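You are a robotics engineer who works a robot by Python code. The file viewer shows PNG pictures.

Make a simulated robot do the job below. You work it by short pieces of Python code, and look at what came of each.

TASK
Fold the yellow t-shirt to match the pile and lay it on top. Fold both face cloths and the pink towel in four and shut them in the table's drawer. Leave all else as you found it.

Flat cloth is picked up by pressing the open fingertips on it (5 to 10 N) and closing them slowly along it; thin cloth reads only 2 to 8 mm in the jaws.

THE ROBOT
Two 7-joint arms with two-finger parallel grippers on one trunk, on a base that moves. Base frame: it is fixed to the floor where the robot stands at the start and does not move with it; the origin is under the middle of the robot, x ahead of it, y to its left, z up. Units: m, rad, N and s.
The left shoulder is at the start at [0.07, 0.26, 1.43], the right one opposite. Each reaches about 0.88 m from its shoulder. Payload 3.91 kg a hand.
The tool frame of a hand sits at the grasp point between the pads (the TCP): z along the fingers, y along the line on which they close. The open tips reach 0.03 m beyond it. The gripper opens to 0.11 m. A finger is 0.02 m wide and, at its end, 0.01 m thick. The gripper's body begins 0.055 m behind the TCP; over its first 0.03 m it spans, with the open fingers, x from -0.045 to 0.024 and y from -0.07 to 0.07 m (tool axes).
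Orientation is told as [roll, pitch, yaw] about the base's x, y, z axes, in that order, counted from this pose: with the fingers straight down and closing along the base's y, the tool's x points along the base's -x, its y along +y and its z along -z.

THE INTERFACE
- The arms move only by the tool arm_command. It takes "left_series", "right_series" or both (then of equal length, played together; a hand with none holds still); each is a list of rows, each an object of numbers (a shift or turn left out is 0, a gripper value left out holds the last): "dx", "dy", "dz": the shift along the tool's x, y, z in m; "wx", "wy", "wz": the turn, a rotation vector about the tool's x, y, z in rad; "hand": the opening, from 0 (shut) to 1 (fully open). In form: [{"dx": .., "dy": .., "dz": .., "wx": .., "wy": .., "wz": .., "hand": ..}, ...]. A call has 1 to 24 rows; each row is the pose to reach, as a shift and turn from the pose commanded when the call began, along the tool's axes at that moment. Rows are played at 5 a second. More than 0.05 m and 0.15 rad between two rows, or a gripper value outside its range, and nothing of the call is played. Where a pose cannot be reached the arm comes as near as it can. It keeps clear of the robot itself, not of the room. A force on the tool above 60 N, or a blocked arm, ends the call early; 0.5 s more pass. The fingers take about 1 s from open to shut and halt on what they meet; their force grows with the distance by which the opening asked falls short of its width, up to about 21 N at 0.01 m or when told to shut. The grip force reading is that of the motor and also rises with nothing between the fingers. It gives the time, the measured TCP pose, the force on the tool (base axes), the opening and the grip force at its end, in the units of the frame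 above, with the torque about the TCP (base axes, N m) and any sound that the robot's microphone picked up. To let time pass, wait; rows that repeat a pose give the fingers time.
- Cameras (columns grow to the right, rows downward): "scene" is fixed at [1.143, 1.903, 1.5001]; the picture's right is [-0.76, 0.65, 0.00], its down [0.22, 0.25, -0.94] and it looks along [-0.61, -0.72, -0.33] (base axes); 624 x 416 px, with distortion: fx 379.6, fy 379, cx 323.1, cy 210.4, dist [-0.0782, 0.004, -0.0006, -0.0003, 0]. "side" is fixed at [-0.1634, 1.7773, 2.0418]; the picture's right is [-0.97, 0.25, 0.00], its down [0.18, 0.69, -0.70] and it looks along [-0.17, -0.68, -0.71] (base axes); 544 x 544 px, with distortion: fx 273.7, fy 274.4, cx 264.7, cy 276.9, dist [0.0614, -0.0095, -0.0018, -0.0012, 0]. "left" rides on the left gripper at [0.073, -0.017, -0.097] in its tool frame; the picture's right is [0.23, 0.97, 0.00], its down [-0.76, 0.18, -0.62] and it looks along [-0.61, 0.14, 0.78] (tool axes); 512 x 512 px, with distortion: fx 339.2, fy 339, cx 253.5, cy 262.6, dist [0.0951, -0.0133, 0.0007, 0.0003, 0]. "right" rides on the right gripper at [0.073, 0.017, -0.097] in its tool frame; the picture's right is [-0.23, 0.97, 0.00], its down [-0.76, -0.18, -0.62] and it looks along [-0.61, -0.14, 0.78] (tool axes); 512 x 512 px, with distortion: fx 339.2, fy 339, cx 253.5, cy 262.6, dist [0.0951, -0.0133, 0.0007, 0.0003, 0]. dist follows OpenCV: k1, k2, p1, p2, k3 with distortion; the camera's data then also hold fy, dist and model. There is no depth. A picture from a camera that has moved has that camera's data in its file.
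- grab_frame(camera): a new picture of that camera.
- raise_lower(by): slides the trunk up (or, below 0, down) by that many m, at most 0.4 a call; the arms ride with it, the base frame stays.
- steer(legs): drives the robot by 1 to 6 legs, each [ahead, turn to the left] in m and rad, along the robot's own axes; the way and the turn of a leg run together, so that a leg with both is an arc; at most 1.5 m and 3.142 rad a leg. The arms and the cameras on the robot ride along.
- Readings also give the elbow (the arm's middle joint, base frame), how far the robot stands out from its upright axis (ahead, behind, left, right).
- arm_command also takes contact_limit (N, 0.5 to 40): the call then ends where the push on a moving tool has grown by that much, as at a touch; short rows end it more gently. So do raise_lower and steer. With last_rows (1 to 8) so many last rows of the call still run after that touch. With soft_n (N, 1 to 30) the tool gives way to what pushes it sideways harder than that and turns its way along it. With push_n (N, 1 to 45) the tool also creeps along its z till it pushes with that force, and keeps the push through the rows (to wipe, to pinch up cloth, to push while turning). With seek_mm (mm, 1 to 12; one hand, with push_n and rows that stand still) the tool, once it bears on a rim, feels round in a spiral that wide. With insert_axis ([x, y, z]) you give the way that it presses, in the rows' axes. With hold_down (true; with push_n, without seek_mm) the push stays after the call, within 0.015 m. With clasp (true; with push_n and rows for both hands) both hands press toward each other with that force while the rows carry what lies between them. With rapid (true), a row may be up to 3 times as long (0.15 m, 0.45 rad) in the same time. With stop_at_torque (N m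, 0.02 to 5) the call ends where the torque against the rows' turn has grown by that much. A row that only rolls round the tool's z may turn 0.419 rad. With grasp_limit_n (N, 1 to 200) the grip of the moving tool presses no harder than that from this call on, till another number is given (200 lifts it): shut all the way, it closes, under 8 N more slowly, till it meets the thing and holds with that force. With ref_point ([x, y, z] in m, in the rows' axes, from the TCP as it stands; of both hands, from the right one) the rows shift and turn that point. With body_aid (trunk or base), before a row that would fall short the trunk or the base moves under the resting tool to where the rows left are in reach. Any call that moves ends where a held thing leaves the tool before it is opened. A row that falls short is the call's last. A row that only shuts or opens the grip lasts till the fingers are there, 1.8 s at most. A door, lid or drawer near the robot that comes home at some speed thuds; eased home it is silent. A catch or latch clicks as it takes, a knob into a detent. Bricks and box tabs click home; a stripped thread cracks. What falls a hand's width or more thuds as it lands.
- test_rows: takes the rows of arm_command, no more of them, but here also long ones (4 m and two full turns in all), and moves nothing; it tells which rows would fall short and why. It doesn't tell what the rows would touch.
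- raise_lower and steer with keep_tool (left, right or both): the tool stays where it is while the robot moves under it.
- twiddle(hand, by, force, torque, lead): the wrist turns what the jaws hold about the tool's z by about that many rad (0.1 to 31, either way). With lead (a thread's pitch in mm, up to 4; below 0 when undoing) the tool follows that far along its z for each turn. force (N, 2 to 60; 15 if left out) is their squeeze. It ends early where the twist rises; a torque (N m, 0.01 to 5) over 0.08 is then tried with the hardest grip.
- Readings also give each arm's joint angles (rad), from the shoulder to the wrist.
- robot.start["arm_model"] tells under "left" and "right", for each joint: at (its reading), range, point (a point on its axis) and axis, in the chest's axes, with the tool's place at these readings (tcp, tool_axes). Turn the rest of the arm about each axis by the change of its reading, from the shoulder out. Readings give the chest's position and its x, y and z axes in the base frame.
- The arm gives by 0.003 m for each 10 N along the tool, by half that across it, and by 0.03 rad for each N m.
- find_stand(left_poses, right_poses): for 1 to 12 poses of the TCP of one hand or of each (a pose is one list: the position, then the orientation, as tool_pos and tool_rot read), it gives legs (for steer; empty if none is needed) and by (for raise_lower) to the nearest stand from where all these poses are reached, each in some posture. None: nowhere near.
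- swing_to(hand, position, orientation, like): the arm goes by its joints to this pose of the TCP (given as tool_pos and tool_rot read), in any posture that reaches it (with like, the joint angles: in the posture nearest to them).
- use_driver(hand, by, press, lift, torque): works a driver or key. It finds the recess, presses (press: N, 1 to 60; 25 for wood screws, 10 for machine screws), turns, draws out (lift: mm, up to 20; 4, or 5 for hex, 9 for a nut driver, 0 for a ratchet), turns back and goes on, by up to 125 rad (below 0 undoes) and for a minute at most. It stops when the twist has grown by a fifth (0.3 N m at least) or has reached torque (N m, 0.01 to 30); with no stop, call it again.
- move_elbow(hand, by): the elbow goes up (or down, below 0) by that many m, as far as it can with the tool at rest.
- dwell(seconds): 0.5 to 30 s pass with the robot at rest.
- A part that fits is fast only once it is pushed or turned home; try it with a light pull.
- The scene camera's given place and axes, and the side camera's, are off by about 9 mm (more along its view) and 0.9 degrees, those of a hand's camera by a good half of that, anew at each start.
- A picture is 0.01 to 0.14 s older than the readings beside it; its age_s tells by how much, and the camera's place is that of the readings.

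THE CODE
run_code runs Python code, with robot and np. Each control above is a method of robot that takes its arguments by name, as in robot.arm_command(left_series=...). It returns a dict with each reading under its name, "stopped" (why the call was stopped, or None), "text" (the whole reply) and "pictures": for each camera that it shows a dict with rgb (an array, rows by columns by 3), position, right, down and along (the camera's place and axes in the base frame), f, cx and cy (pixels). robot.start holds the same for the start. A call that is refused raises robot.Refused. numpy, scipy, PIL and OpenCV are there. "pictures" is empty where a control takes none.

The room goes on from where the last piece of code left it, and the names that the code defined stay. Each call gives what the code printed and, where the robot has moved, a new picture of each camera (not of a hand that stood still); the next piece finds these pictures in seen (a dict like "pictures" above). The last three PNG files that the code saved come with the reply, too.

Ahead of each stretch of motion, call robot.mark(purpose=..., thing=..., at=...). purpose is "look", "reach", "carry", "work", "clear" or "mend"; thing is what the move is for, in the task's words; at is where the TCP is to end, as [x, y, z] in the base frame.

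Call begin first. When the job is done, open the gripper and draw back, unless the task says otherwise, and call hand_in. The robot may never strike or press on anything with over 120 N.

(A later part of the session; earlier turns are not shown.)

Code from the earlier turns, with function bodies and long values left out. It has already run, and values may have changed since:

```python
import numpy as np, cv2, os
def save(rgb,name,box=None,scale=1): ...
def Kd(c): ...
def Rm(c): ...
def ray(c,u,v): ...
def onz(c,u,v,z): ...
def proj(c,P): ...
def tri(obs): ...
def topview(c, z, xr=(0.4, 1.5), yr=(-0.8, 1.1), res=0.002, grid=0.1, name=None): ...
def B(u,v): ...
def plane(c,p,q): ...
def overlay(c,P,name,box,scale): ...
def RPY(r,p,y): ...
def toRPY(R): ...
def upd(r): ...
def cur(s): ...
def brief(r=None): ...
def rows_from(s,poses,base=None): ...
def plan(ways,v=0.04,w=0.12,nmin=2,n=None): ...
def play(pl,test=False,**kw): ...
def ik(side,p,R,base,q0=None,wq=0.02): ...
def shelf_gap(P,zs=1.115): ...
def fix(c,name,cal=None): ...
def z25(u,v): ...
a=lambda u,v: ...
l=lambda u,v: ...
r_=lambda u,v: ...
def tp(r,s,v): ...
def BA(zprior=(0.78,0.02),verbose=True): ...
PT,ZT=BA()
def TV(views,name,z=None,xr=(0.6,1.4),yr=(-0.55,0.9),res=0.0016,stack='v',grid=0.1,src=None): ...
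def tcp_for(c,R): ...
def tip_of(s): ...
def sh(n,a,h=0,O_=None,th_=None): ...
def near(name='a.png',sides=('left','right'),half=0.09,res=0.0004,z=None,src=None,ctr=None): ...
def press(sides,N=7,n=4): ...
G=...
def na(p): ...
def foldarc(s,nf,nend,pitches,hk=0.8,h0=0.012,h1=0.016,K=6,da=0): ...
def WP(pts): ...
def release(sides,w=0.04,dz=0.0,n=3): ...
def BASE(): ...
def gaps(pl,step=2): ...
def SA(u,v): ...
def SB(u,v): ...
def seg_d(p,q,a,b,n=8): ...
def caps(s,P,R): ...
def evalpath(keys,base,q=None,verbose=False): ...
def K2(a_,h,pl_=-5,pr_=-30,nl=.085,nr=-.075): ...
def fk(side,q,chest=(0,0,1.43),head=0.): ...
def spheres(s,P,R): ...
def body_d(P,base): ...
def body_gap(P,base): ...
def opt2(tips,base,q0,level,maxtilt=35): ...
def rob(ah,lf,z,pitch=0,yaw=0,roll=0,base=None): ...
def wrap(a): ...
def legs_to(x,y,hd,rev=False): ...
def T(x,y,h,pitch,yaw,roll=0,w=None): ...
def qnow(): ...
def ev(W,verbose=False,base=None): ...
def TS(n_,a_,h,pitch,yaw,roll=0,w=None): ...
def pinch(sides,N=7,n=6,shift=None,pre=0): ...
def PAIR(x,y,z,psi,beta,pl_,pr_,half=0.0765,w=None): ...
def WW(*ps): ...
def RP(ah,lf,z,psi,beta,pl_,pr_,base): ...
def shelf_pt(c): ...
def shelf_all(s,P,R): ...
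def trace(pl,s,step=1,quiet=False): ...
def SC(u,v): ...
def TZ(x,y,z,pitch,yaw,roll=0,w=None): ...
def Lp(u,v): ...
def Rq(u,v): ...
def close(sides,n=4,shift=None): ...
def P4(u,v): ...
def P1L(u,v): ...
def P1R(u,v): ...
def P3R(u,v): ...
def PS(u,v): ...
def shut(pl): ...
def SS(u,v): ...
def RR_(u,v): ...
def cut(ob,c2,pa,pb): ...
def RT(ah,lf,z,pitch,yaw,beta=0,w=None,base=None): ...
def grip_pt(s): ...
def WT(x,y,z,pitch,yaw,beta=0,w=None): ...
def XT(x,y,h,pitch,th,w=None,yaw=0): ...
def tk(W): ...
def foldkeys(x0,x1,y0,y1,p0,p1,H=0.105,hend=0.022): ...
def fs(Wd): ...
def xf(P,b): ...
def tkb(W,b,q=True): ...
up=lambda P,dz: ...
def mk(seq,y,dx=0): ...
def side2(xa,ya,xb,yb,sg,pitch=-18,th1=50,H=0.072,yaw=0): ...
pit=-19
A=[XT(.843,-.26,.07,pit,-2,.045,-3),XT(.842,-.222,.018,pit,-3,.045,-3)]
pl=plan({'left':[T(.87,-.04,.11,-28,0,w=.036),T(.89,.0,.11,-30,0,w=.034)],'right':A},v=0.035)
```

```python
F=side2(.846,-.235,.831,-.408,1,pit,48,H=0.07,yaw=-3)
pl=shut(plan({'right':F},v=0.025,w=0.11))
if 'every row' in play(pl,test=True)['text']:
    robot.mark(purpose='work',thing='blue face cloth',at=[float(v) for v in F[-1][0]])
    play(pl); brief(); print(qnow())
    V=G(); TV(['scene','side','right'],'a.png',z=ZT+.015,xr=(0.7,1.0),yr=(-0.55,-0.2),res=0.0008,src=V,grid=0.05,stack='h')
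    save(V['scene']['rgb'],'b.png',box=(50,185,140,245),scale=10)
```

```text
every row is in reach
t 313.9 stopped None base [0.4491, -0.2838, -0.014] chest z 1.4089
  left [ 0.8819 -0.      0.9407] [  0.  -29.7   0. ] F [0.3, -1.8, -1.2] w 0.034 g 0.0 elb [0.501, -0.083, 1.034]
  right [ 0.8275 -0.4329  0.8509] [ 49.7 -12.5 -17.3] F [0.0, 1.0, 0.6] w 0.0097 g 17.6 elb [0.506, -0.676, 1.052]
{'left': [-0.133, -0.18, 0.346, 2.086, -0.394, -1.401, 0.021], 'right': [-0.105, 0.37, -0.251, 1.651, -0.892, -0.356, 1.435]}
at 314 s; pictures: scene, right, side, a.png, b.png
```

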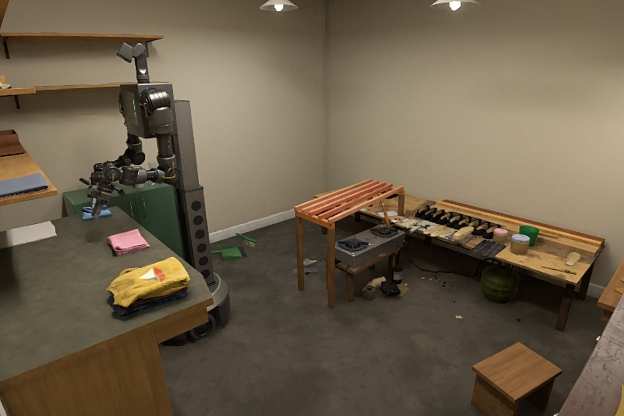

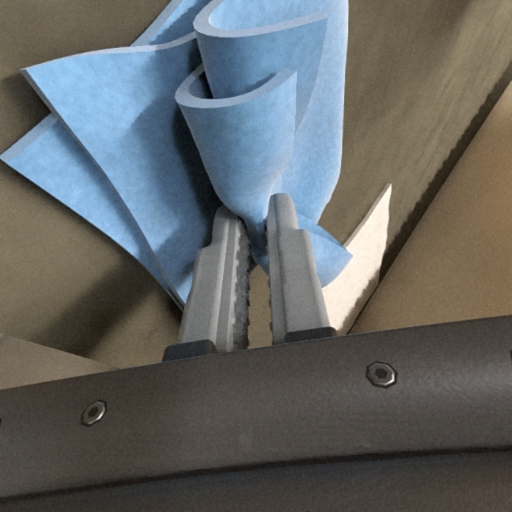

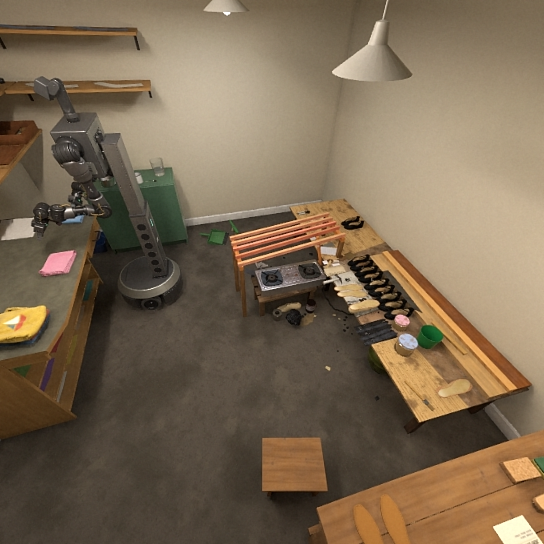

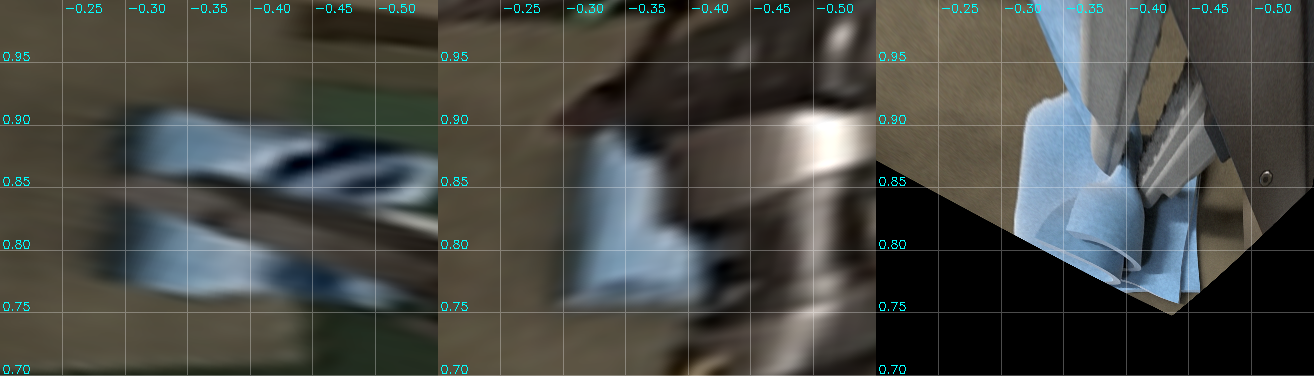

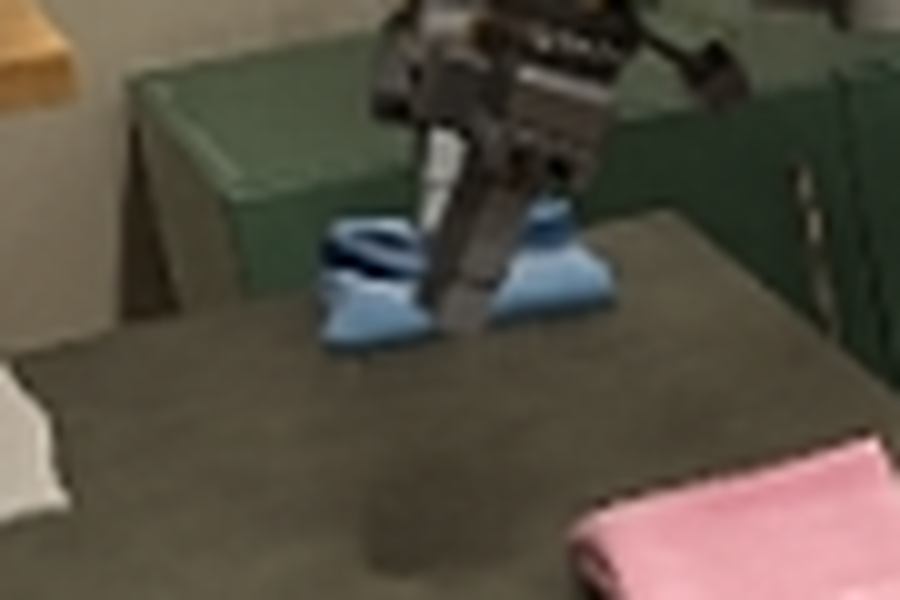

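```python
E=XT(.830,-.419,.031,pit,50,None,-3)
O=[XT(.829,-.434,.033,pit,50,.028,-3),XT(.827,-.48,.036,pit,50,.032,-3),XT(.825,-.50,.07,pit,40,.034,-3),XT(.83,-.47,.115,pit,18,.034,-2)]
if tk({'right':[E]+O}):
    play(shut(plan({'right':[E]},v=0.01,n=2)))
    robot.mark(purpose='clear',thing='blue face cloth',at=[float(v) for v in O[-1][0]])
    release(['right'],w=0.028,dz=0.002,n=3)
    play(plan({'right':O},v=0.03)); brief(); print(qnow())
    V=G(); TV(['scene','side','right'],'a.png',z=ZT+.015,xr=(0.7,1.0),yr=(-0.55,-0.2),res=0.0008,src=V,grid=0.05,stack='h')
    save(V['scene']['rgb'],'b.png',box=(50,185,140,245),scale=10)
```

```text
every row is in reach
t 317.9 stopped None base [0.4491, -0.2838, -0.014] chest z 1.409
  left [ 8.817e-01 -1.000e-04  9.407e-01] [  0.  -29.7  -0.1] F [0.3, -1.5, -0.7] w 0.034 g 0.0 elb [0.501, -0.083, 1.034]
  right [ 0.8267 -0.4795  0.9457] [ 19.  -18.   -8.5] F [0.1, 0.5, 0.6] w 0.0347 g 0.0 elb [0.612, -0.741, 1.098]
{'left': [-0.134, -0.18, 0.346, 2.086, -0.394, -1.401, 0.021], 'right': [0.232, 0.578, -0.567, 2.126, -1.415, -0.948, 2.316]}
at 318 s; pictures: scene, right, side, a.png, b.png
```

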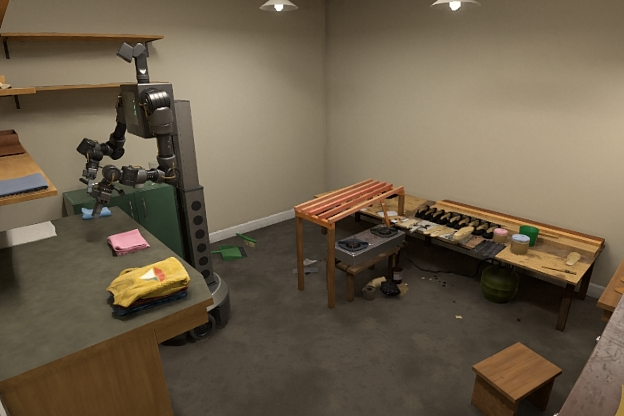

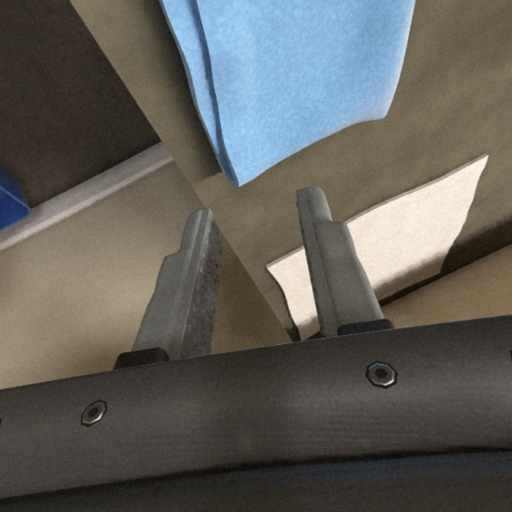

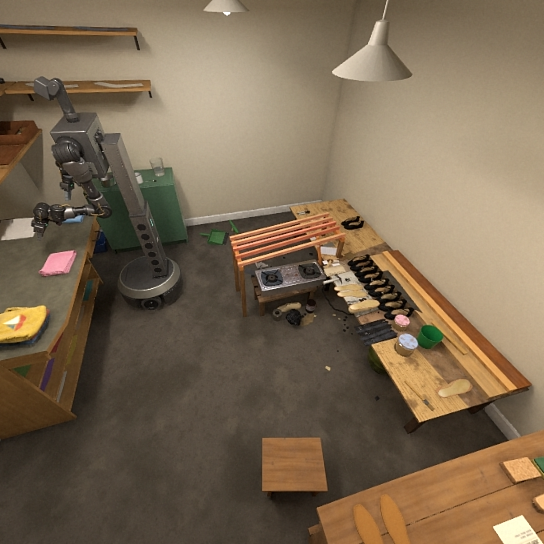

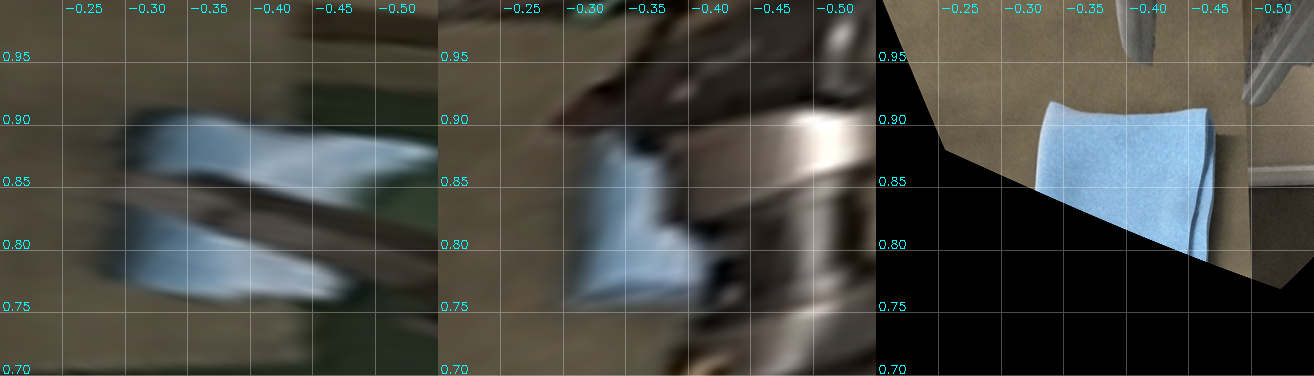

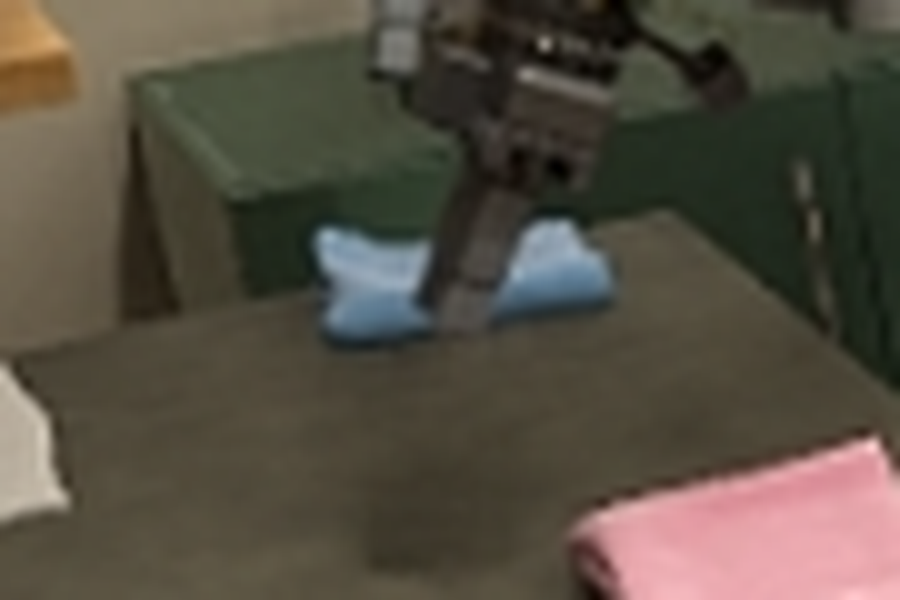

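```python
P0=-30
AL=[T(.98,-.16,.09,P0,0,w=.034),T(1.05,-.222,.04,P0,0,w=.034),T(1.060,-.224,.012,P0,0,w=.034)]
AR=[T(.97,-.455,.09,P0,0,w=.034),T(1.05,-.450,.04,P0,0,w=.034),T(1.060,-.449,.012,P0,0,w=.034)]
lift=[(1.06,0,.003,P0),(1.02,.004,.04,-33),(.98,.015,.12,-40),(.96,.03,.21,-47),(.95,.06,.30,-54),(.95,.12,.32,-55),(.95,.177,.32,-55)]
def two(seq,yl=-.239,yr=-.434): return {'left':[T(x,yl+dy,h,p,0) for x,dy,h,p in seq],'right':[T(x,yr+dy,h,p,0) for x,dy,h,p in seq]}
LF=two(lift)
lay=[(.74,.177,.27,-54),(.80,.177,.195,-48),(.86,.177,.14,-42),(.90,.177,.11,-38),(.86,.177,.085,-36),(.81,.177,.045,-33),(.765,.177,.012,-30)]
LY=two(lay)
b0=BASE()
for back in (.18,.22):
    nb=(b0[0]-back,b0[1],b0[2],b0[3])
    W={s:A+LF[s]+xf(LY[s],nb) for s,A in (('left',AL),('right',AR))}
    print(back,tkb(W,b0))
pl=plan({'left':AL,'right':AR});print(trace(pl,'left',quiet=True),trace(pl,'right',quiet=True))
pl=plan({'left':AL+LF['left'],'right':AR+LF['right']});print(trace(pl,'left',quiet=True),trace(pl,'right',quiet=True))
```

```text
0.18 every row is in reach
0.22 every row is in reach
0.114 0.12
0.104 0.109
at 318 s; pictures: scene, side
```

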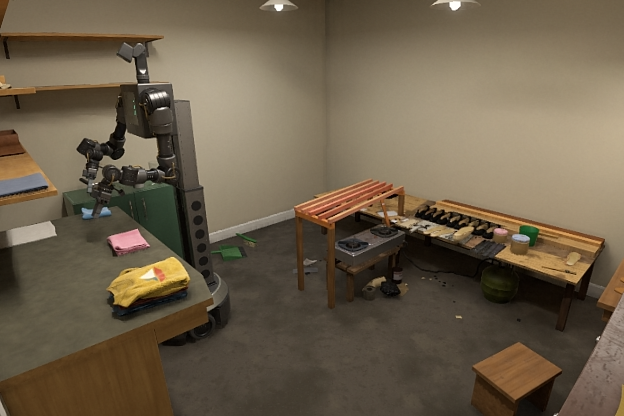

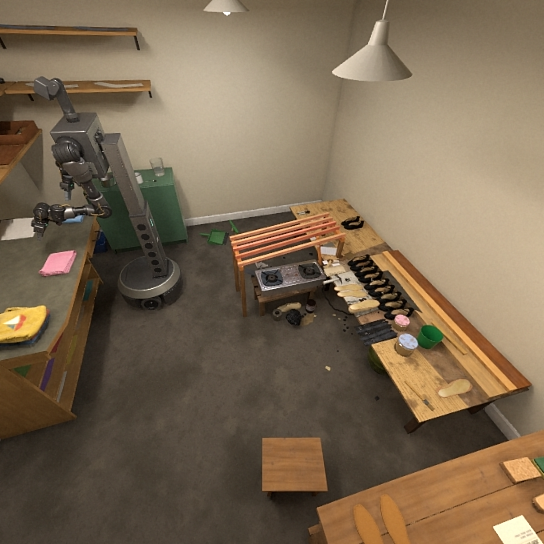

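```python
pl=plan({'left':AL,'right':AR},v=0.035)
if 'every row' in play(pl,test=True)['text']:
    robot.mark(purpose='reach',thing='white face cloth',at=[float(v) for v in AL[-1][0]])
    play(pl); brief(); print(qnow())
    V=G('left','right'); near('a.png',src=V,res=0.0003,z=ZT+.003)
```

```text
every row is in reach
t 320.8 stopped None base [0.4491, -0.2838, -0.014] chest z 1.4095
  left [ 1.0529 -0.2241  0.8441] [  0.  -30.2   0.2] F [0.0, -1.7, -0.9] w 0.034 g 0.0 elb [0.708, -0.052, 1.079]
  right [ 1.0523 -0.4481  0.8424] [  0.1 -29.8   0.1] F [-0.4, 0.7, 0.8] w 0.0347 g 0.0 elb [0.764, -0.643, 1.14]
{'left': [0.452, -0.005, -0.744, 1.073, 0.119, -1.026, 0.656], 'right': [0.721, 0.325, -1.229, 1.154, -0.463, -0.85, 1.58]}
at 321 s; pictures: scene, right, left, side, a.png
```

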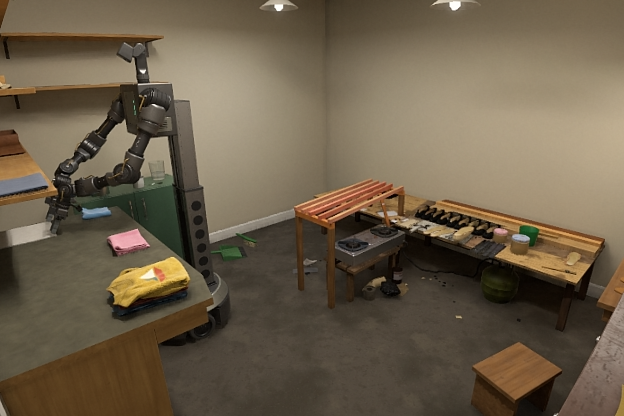

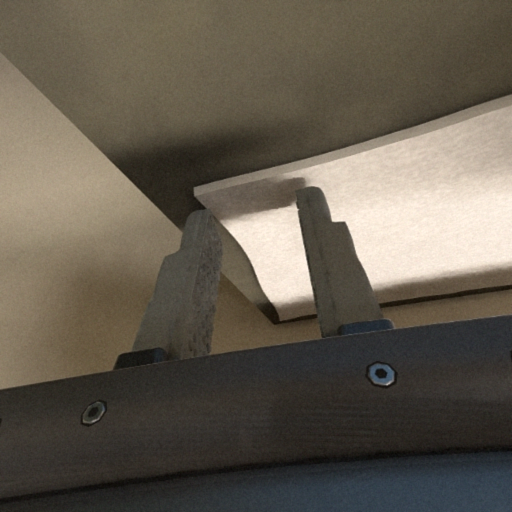

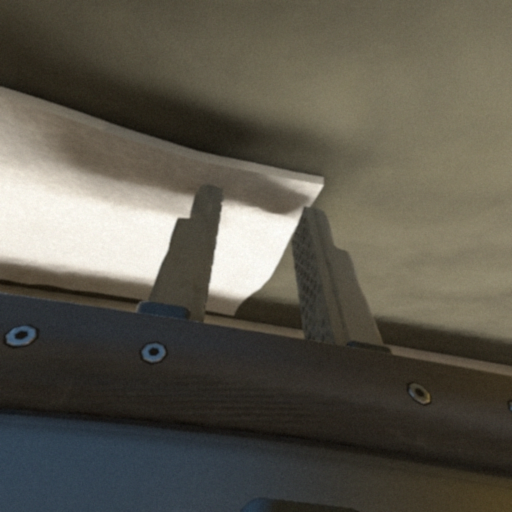

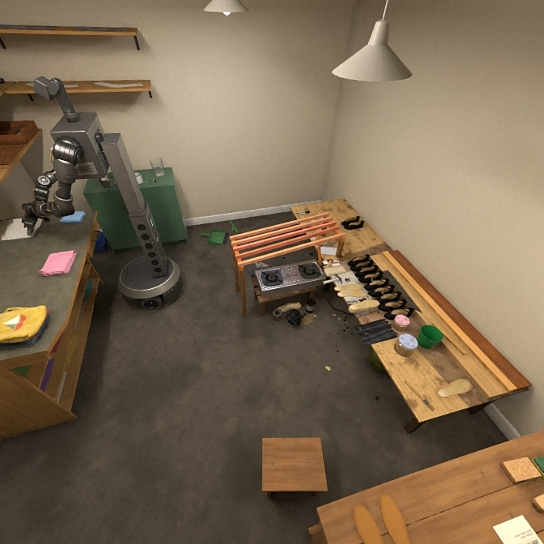

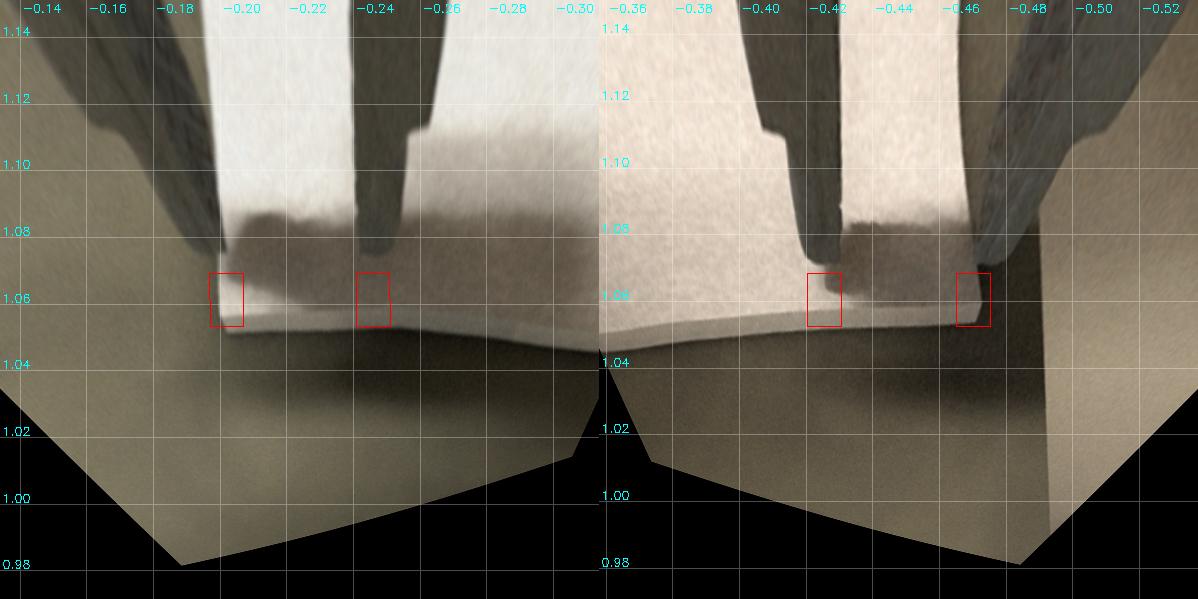

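```python
play(plan({'left':[T(1.062,-.2235,.006,P0,0)],'right':[T(1.062,-.4485,.006,P0,0)]},n=2))
press(['left','right'],N=7,n=4)
pinch(['left','right'],N=7,n=6,shift={'left':[0,-.016,0],'right':[0,.016,0]})
```

```text
press: None [('left', array([ 1.0636, -0.2237,  0.8043]), [-0.8, -1.8, 4.1]), ('right', array([ 1.0634, -0.4483,  0.8042]), [-1.9, 0.0, 4.8])]
pinch: None [('left', array([ 1.0657, -0.2394,  0.8043]), [-1.2, 0.3, 7.9], 0.0043, 18.9), ('right', array([ 1.065 , -0.4337,  0.8039]), [-0.9, -2.0, 8.6], 0.0042, 19.5)]
at 325 s; pictures: scene, right, left, side
```

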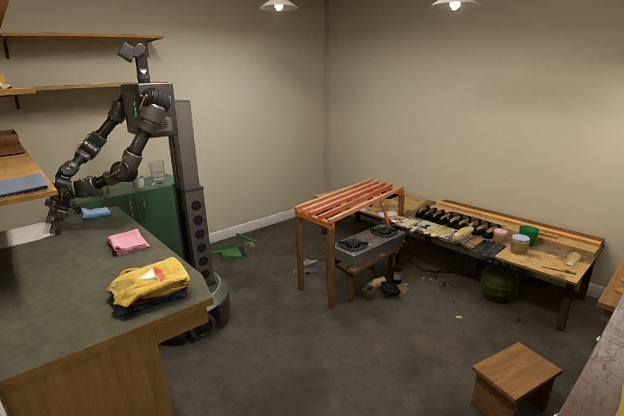

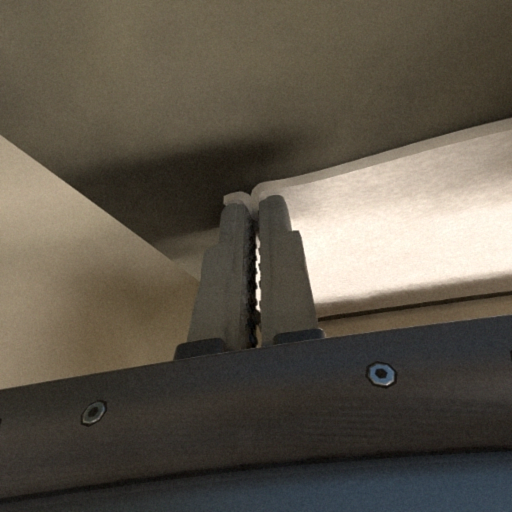

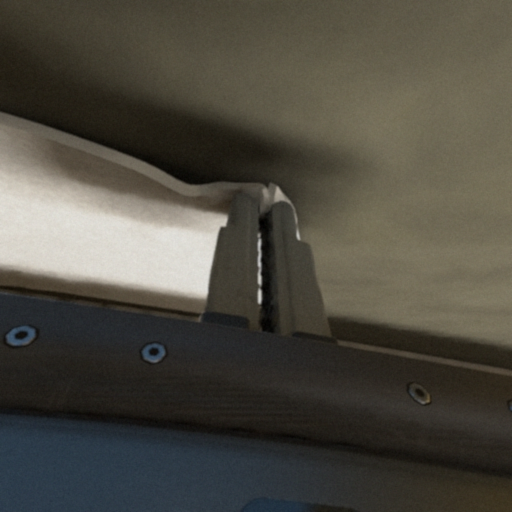

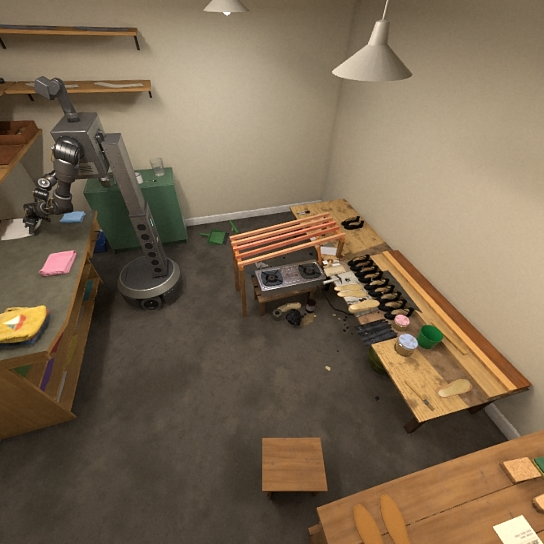

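```python
LF=two(lift[1:],-.2394,-.4337)
pl=shut(plan(LF,v=0.035))
if 'every row' in play(pl,test=True)['text']:
    robot.mark(purpose='carry',thing='white face cloth',at=[0.73,-0.062,1.135])
    r=play(pl)
    if not r['stopped']:
        upd(robot.steer(legs=[[-0.205,0.]]))
    brief(); print(qnow())
    V=G(); save(V['scene']['rgb'],'b.png',box=(50,110,210,290),scale=5); save(V['side']['rgb'],'c.png',box=(0,130,160,310),scale=5)
```

```text
every row is in reach
  miss left 0.0061 0.013
t 331.8 stopped None base [0.247, -0.2808, -0.017] chest z 1.4088
  left [ 0.7341 -0.0575  1.1406] [ -0.2 -54.4  -0.3] F [0.0, -4.1, -2.2] w 0.0042 g 17.7 elb [0.586, 0.238, 1.331]
  right [ 0.7296 -0.254   1.1413] [  0.1 -54.8   0.1] F [0.2, 1.6, 1.0] w 0.004 g 19.7 elb [0.589, -0.543, 1.148]
{'left': [1.335, 0.843, -2.093, 2.44, 0.485, -1.534, 1.429], 'right': [0.787, 0.065, -1.257, 2.028, -0.407, -1.925, 1.627]}
at 333 s; pictures: scene, right, left, side, b.png, c.png
```

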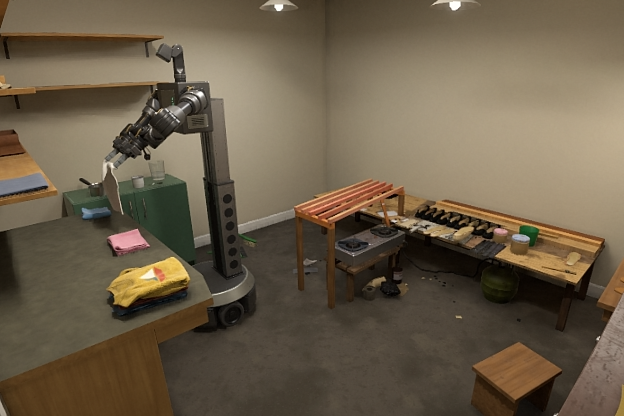

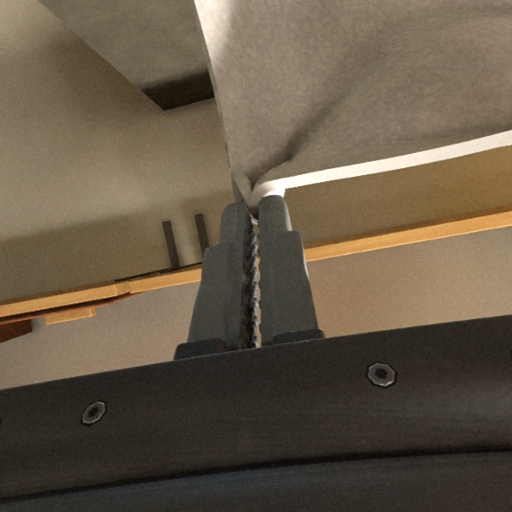

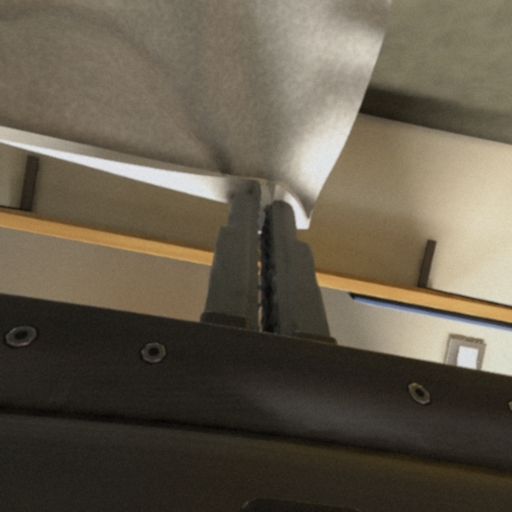

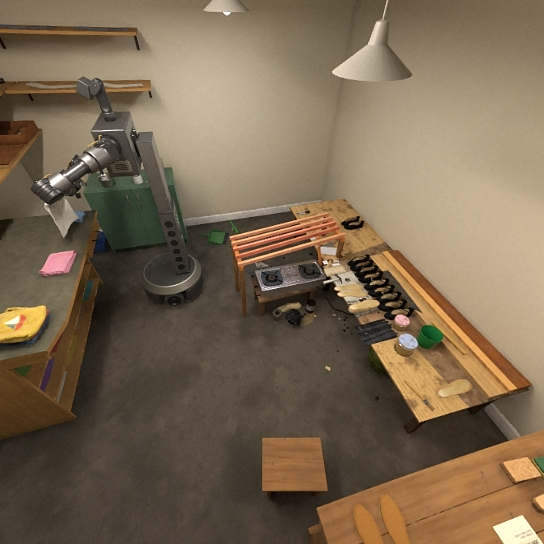

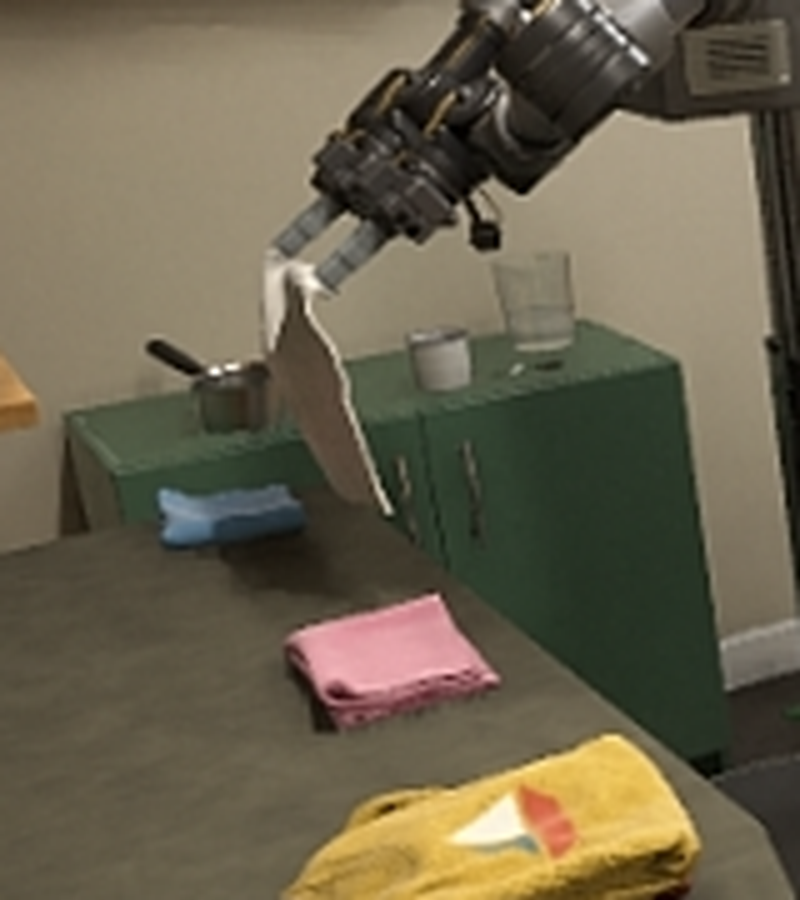

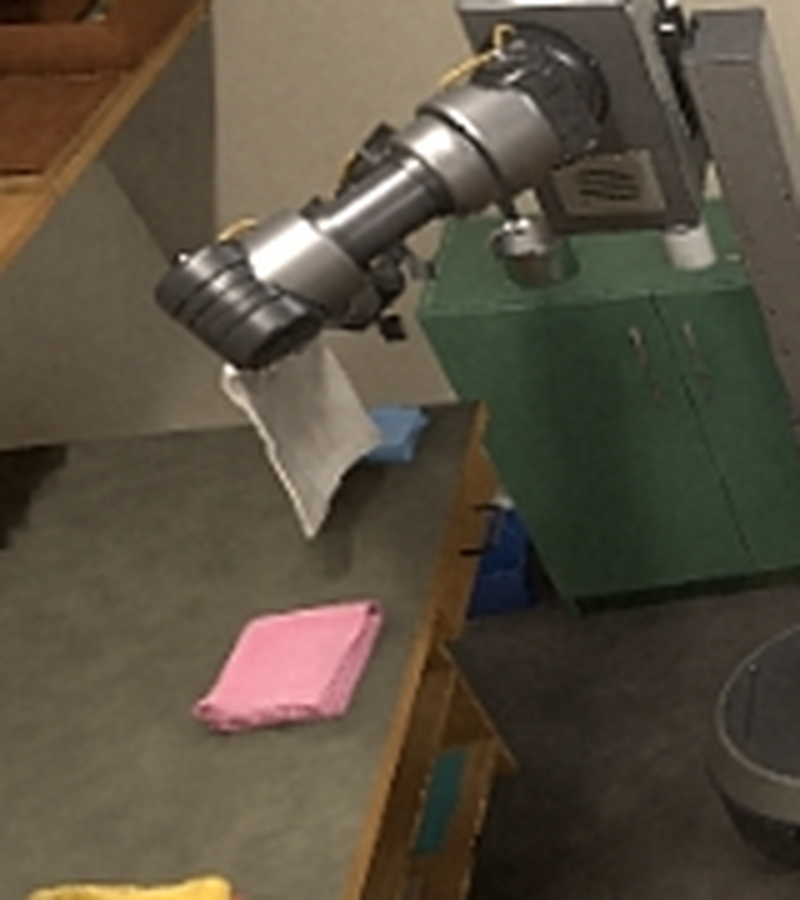

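```python
cS=fix(V['side'],'side');cC=fix(V['scene'],'scene')
print(tri([(cC,50+391/5-.5,110+515/5-.5),(cS,310/5-.5,130+537/5-.5)]))
print(tri([(cC,50+322/5-.5,110+483/5-.5),(cS,383/5-.5,130+438/5-.5)]))
print(tip_of('left'),tip_of('right'))
V2=G('scene'); save(np.hstack([V['scene']['rgb'][150:230,90:140],V2['scene']['rgb'][150:230,90:140]]),'a.png',scale=10)
```

```text
(array([0.75879059, 0.03670921, 0.91820071]), [0.0077, 0.0077])
(array([ 0.75732771, -0.2757899 ,  0.87035026]), [0.0067, 0.0067])
[ 0.75382423 -0.05768862  1.11662252] [ 0.74949218 -0.25390022  1.11746114]
at 336 s; pictures: a.png
```

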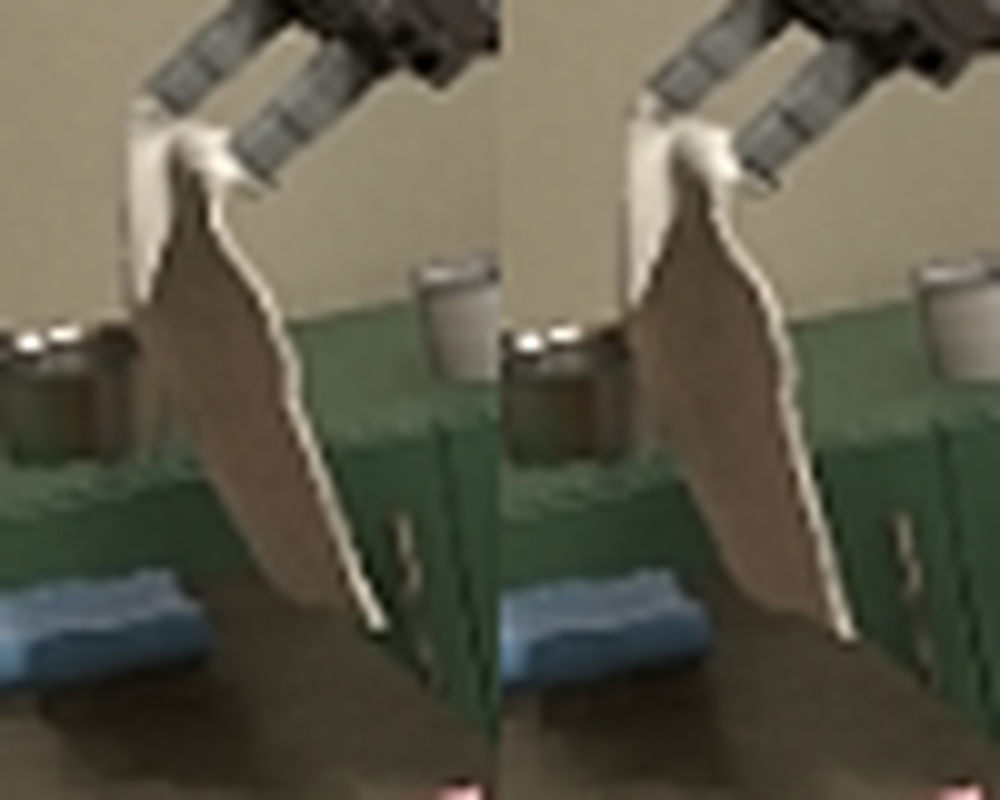

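```python
fr=[G('scene')['scene'] for i in range(6)]
V=G('scene','side')
save(np.hstack([f['rgb'][150:230,95:135] for f in fr+[V['scene']]]),'a.png',scale=5)
save(V['side']['rgb'],'c.png',box=(30,190,100,260),scale=10)
print(trace(plan({'left':[T(.86,-.06,.14,-42,0)]}),'left',quiet=True))
```

```text
0.246
at 338 s; pictures: a.png, c.png
```

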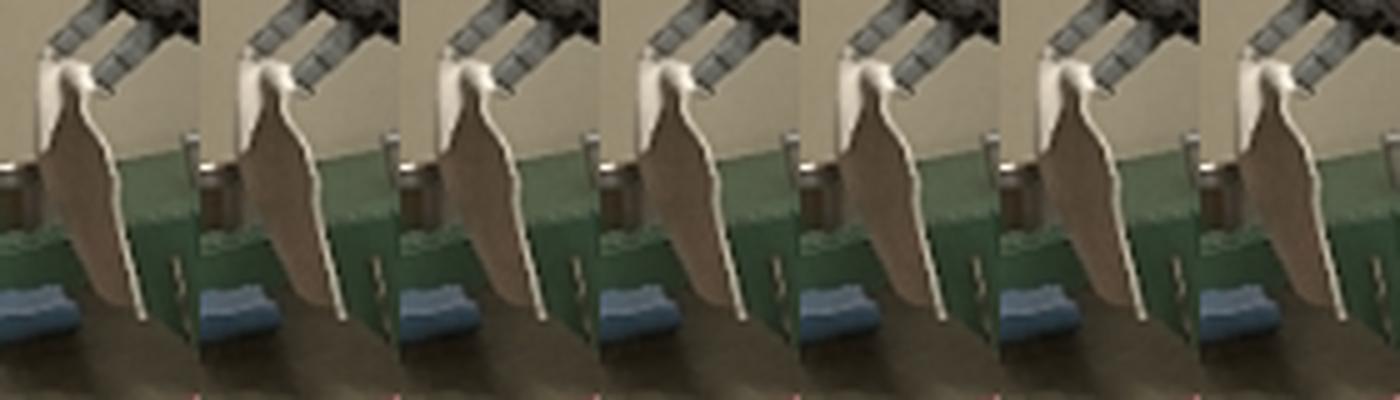

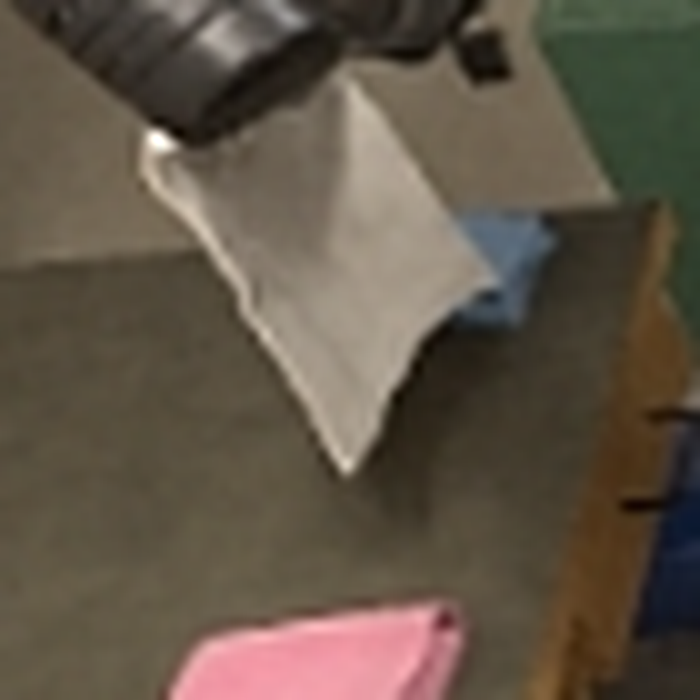

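```python
cS=fix(V['side'],'side');cC=fix(V['scene'],'scene')
print(tri([(cC,122.9,213.1),(cS,64.1,236.8)]))
print(tri([(cC,114.5,209),(cS,79.2,217.9)]))
for y in (-0.29,): 
    o,d=ray(cS,79.2,217.9) if isinstance(ray(cS,79.2,217.9),tuple) else (np.array(cS['position']),ray(cS,79.2,217.9))
    print(o+d*(y-o[1])/d[1])
```

```text
(array([ 0.76830547, -0.00524201,  0.89889386]), [0.0008, 0.0008])
(array([ 0.75263419, -0.30214891,  0.84596194]), [0.0069, 0.0069])
[ 0.74896748 -0.29        0.86022999]
at 338 s; pictures: none, as the robot has not moved
```

```python
yl,yr=-.058,-.2525
KL=[T(.742,yl,.262,-46,0),T(.76,yl,.228,-42,0),T(.805,yl,.186,-38,0),T(.86,yl,.137,-35,0),T(.892,yl,.108,-33,0)]
KR=[T(.745,yr,.277,-51,0),T(.765,yr,.242,-48,0),T(.81,yr,.197,-44,0),T(.865,yr,.144,-39,0),T(.895,yr,.114,-36,0)]
pl=shut(plan({'left':KL,'right':KR},v=0.025))
if 'every row' in play(pl,test=True)['text']:
    robot.mark(purpose='work',thing='white face cloth',at=[0.755,-0.058,0.84])
    play(pl); brief(); print(qnow())
    V=G(); save(V['scene']['rgb'],'b.png',box=(60,170,180,270),scale=8)
    TV(['scene','side','left','right'],'a.png',z=ZT+.003,xr=(0.68,1.0),yr=(-0.4,0.1),res=0.0014,src=V,grid=0.05,stack='h')
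```

```text
every row is in reach
t 342.8 stopped None base [0.2471, -0.2808, -0.017] chest z 1.4084
  left [ 0.8818 -0.0583  0.9386] [  0.1 -33.3  -0.1] F [0.0, -2.2, -1.2] w 0.0042 g 18.3 elb [0.471, -0.062, 1.062]
  right [ 0.8835 -0.2531  0.9443] [ -0.1 -36.1  -0.1] F [0.2, 0.8, 0.7] w 0.004 g 19.4 elb [0.6, -0.499, 1.163]
{'left': [0.326, -0.094, -0.03, 1.466, 0.302, -1.197, -0.267], 'right': [0.827, -0.054, -1.182, 1.04, -0.393, -1.129, 1.525]}
at 343 s; pictures: scene, right, left, side, b.png, a.png
```

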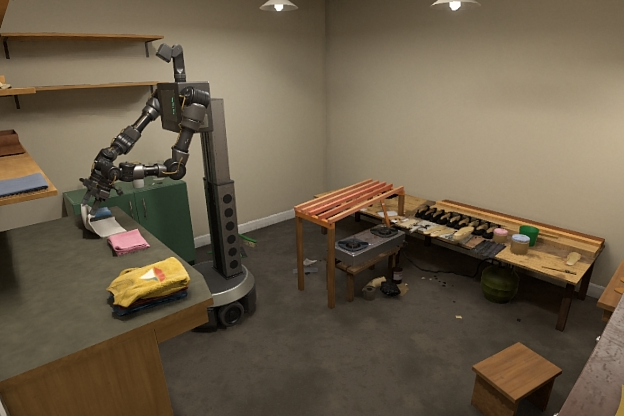

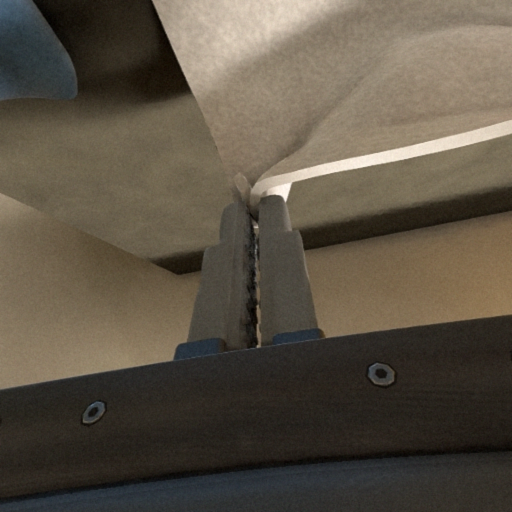

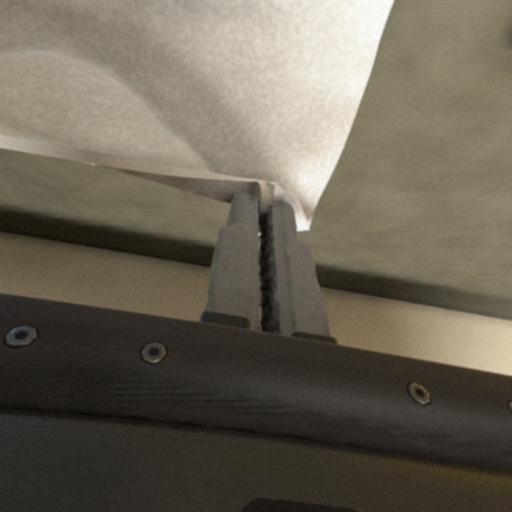

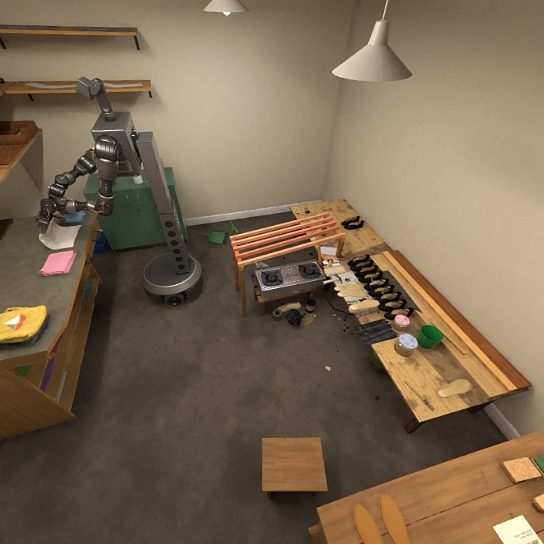

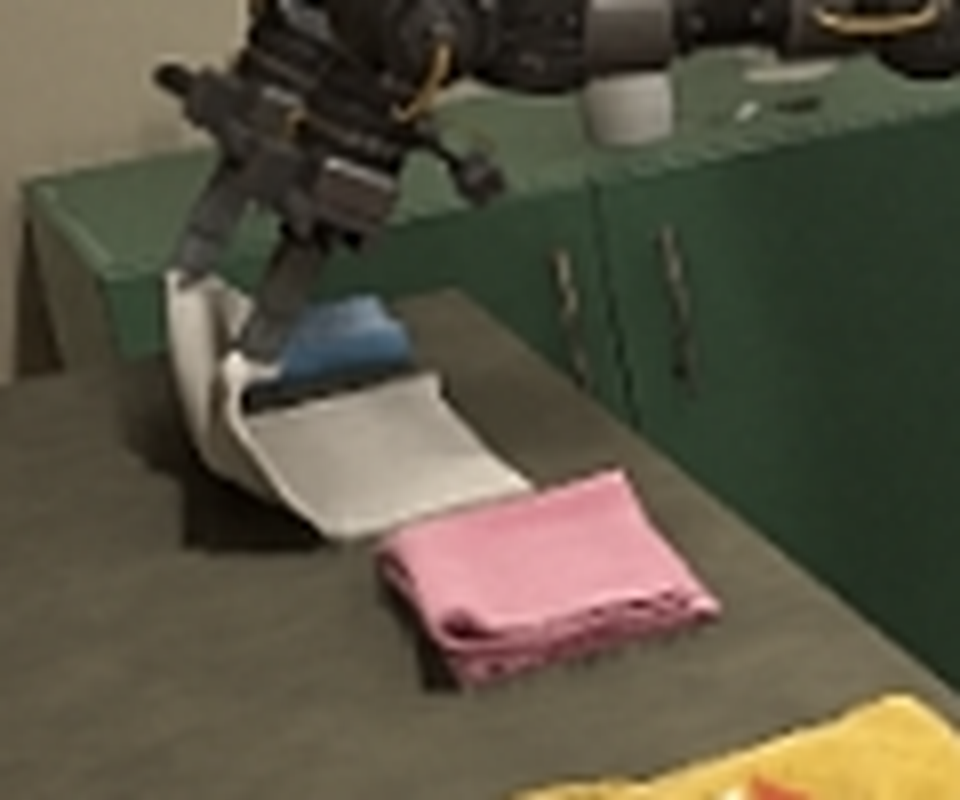

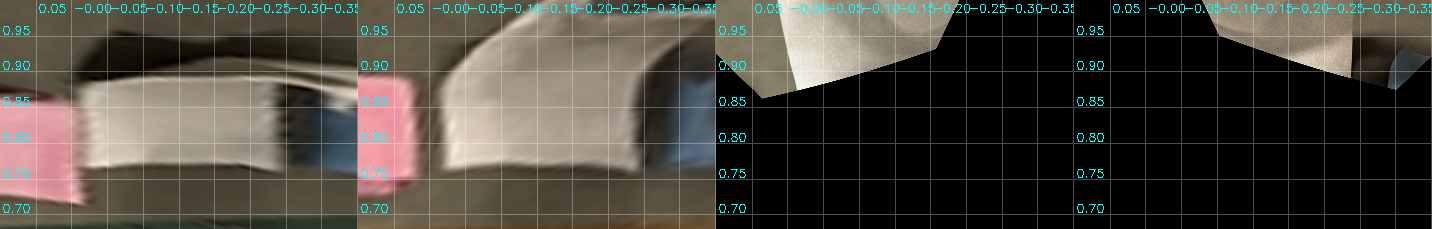

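```python
yl,yr=-.0595,-.254
KL=[T(.862,yl,.09,-33,0),T(.817,yl,.052,-32,0),T(.775,yl,.016,-32,0)]
KR=[T(.862,yr,.092,-35,0),T(.815,yr,.052,-33,0),T(.773,yr,.016,-32,0)]
pl=shut(plan({'left':KL,'right':KR},v=0.025))
if 'every row' in play(pl,test=True)['text']:
    play(pl); brief(); print(qnow())
    V=G(); save(V['scene']['rgb'],'b.png',box=(60,170,180,270),scale=8)
    TV(['scene','side','left','right'],'a.png',z=ZT+.003,xr=(0.68,1.0),yr=(-0.4,0.1),res=0.0014,src=V,grid=0.05,stack='h')
```

```text
every row is in reach
t 345.2 stopped None base [0.2471, -0.2808, -0.017] chest z 1.4093
  left [ 0.7652 -0.0599  0.847 ] [  0.1 -31.7  -0.1] F [0.4, -1.9, -0.9] w 0.0042 g 18.5 elb [0.357, -0.073, 1.035]
  right [ 0.7635 -0.2538  0.8463] [  0.1 -31.9   0. ] F [0.2, 0.8, 0.6] w 0.004 g 19.4 elb [0.547, -0.522, 1.111]
{'left': [0.012, -0.131, 0.014, 1.583, 0.22, -1.025, -0.257], 'right': [0.649, 0.016, -1.405, 1.182, -0.237, -1.162, 1.613]}
at 345 s; pictures: scene, right, left, side, b.png, a.png
```

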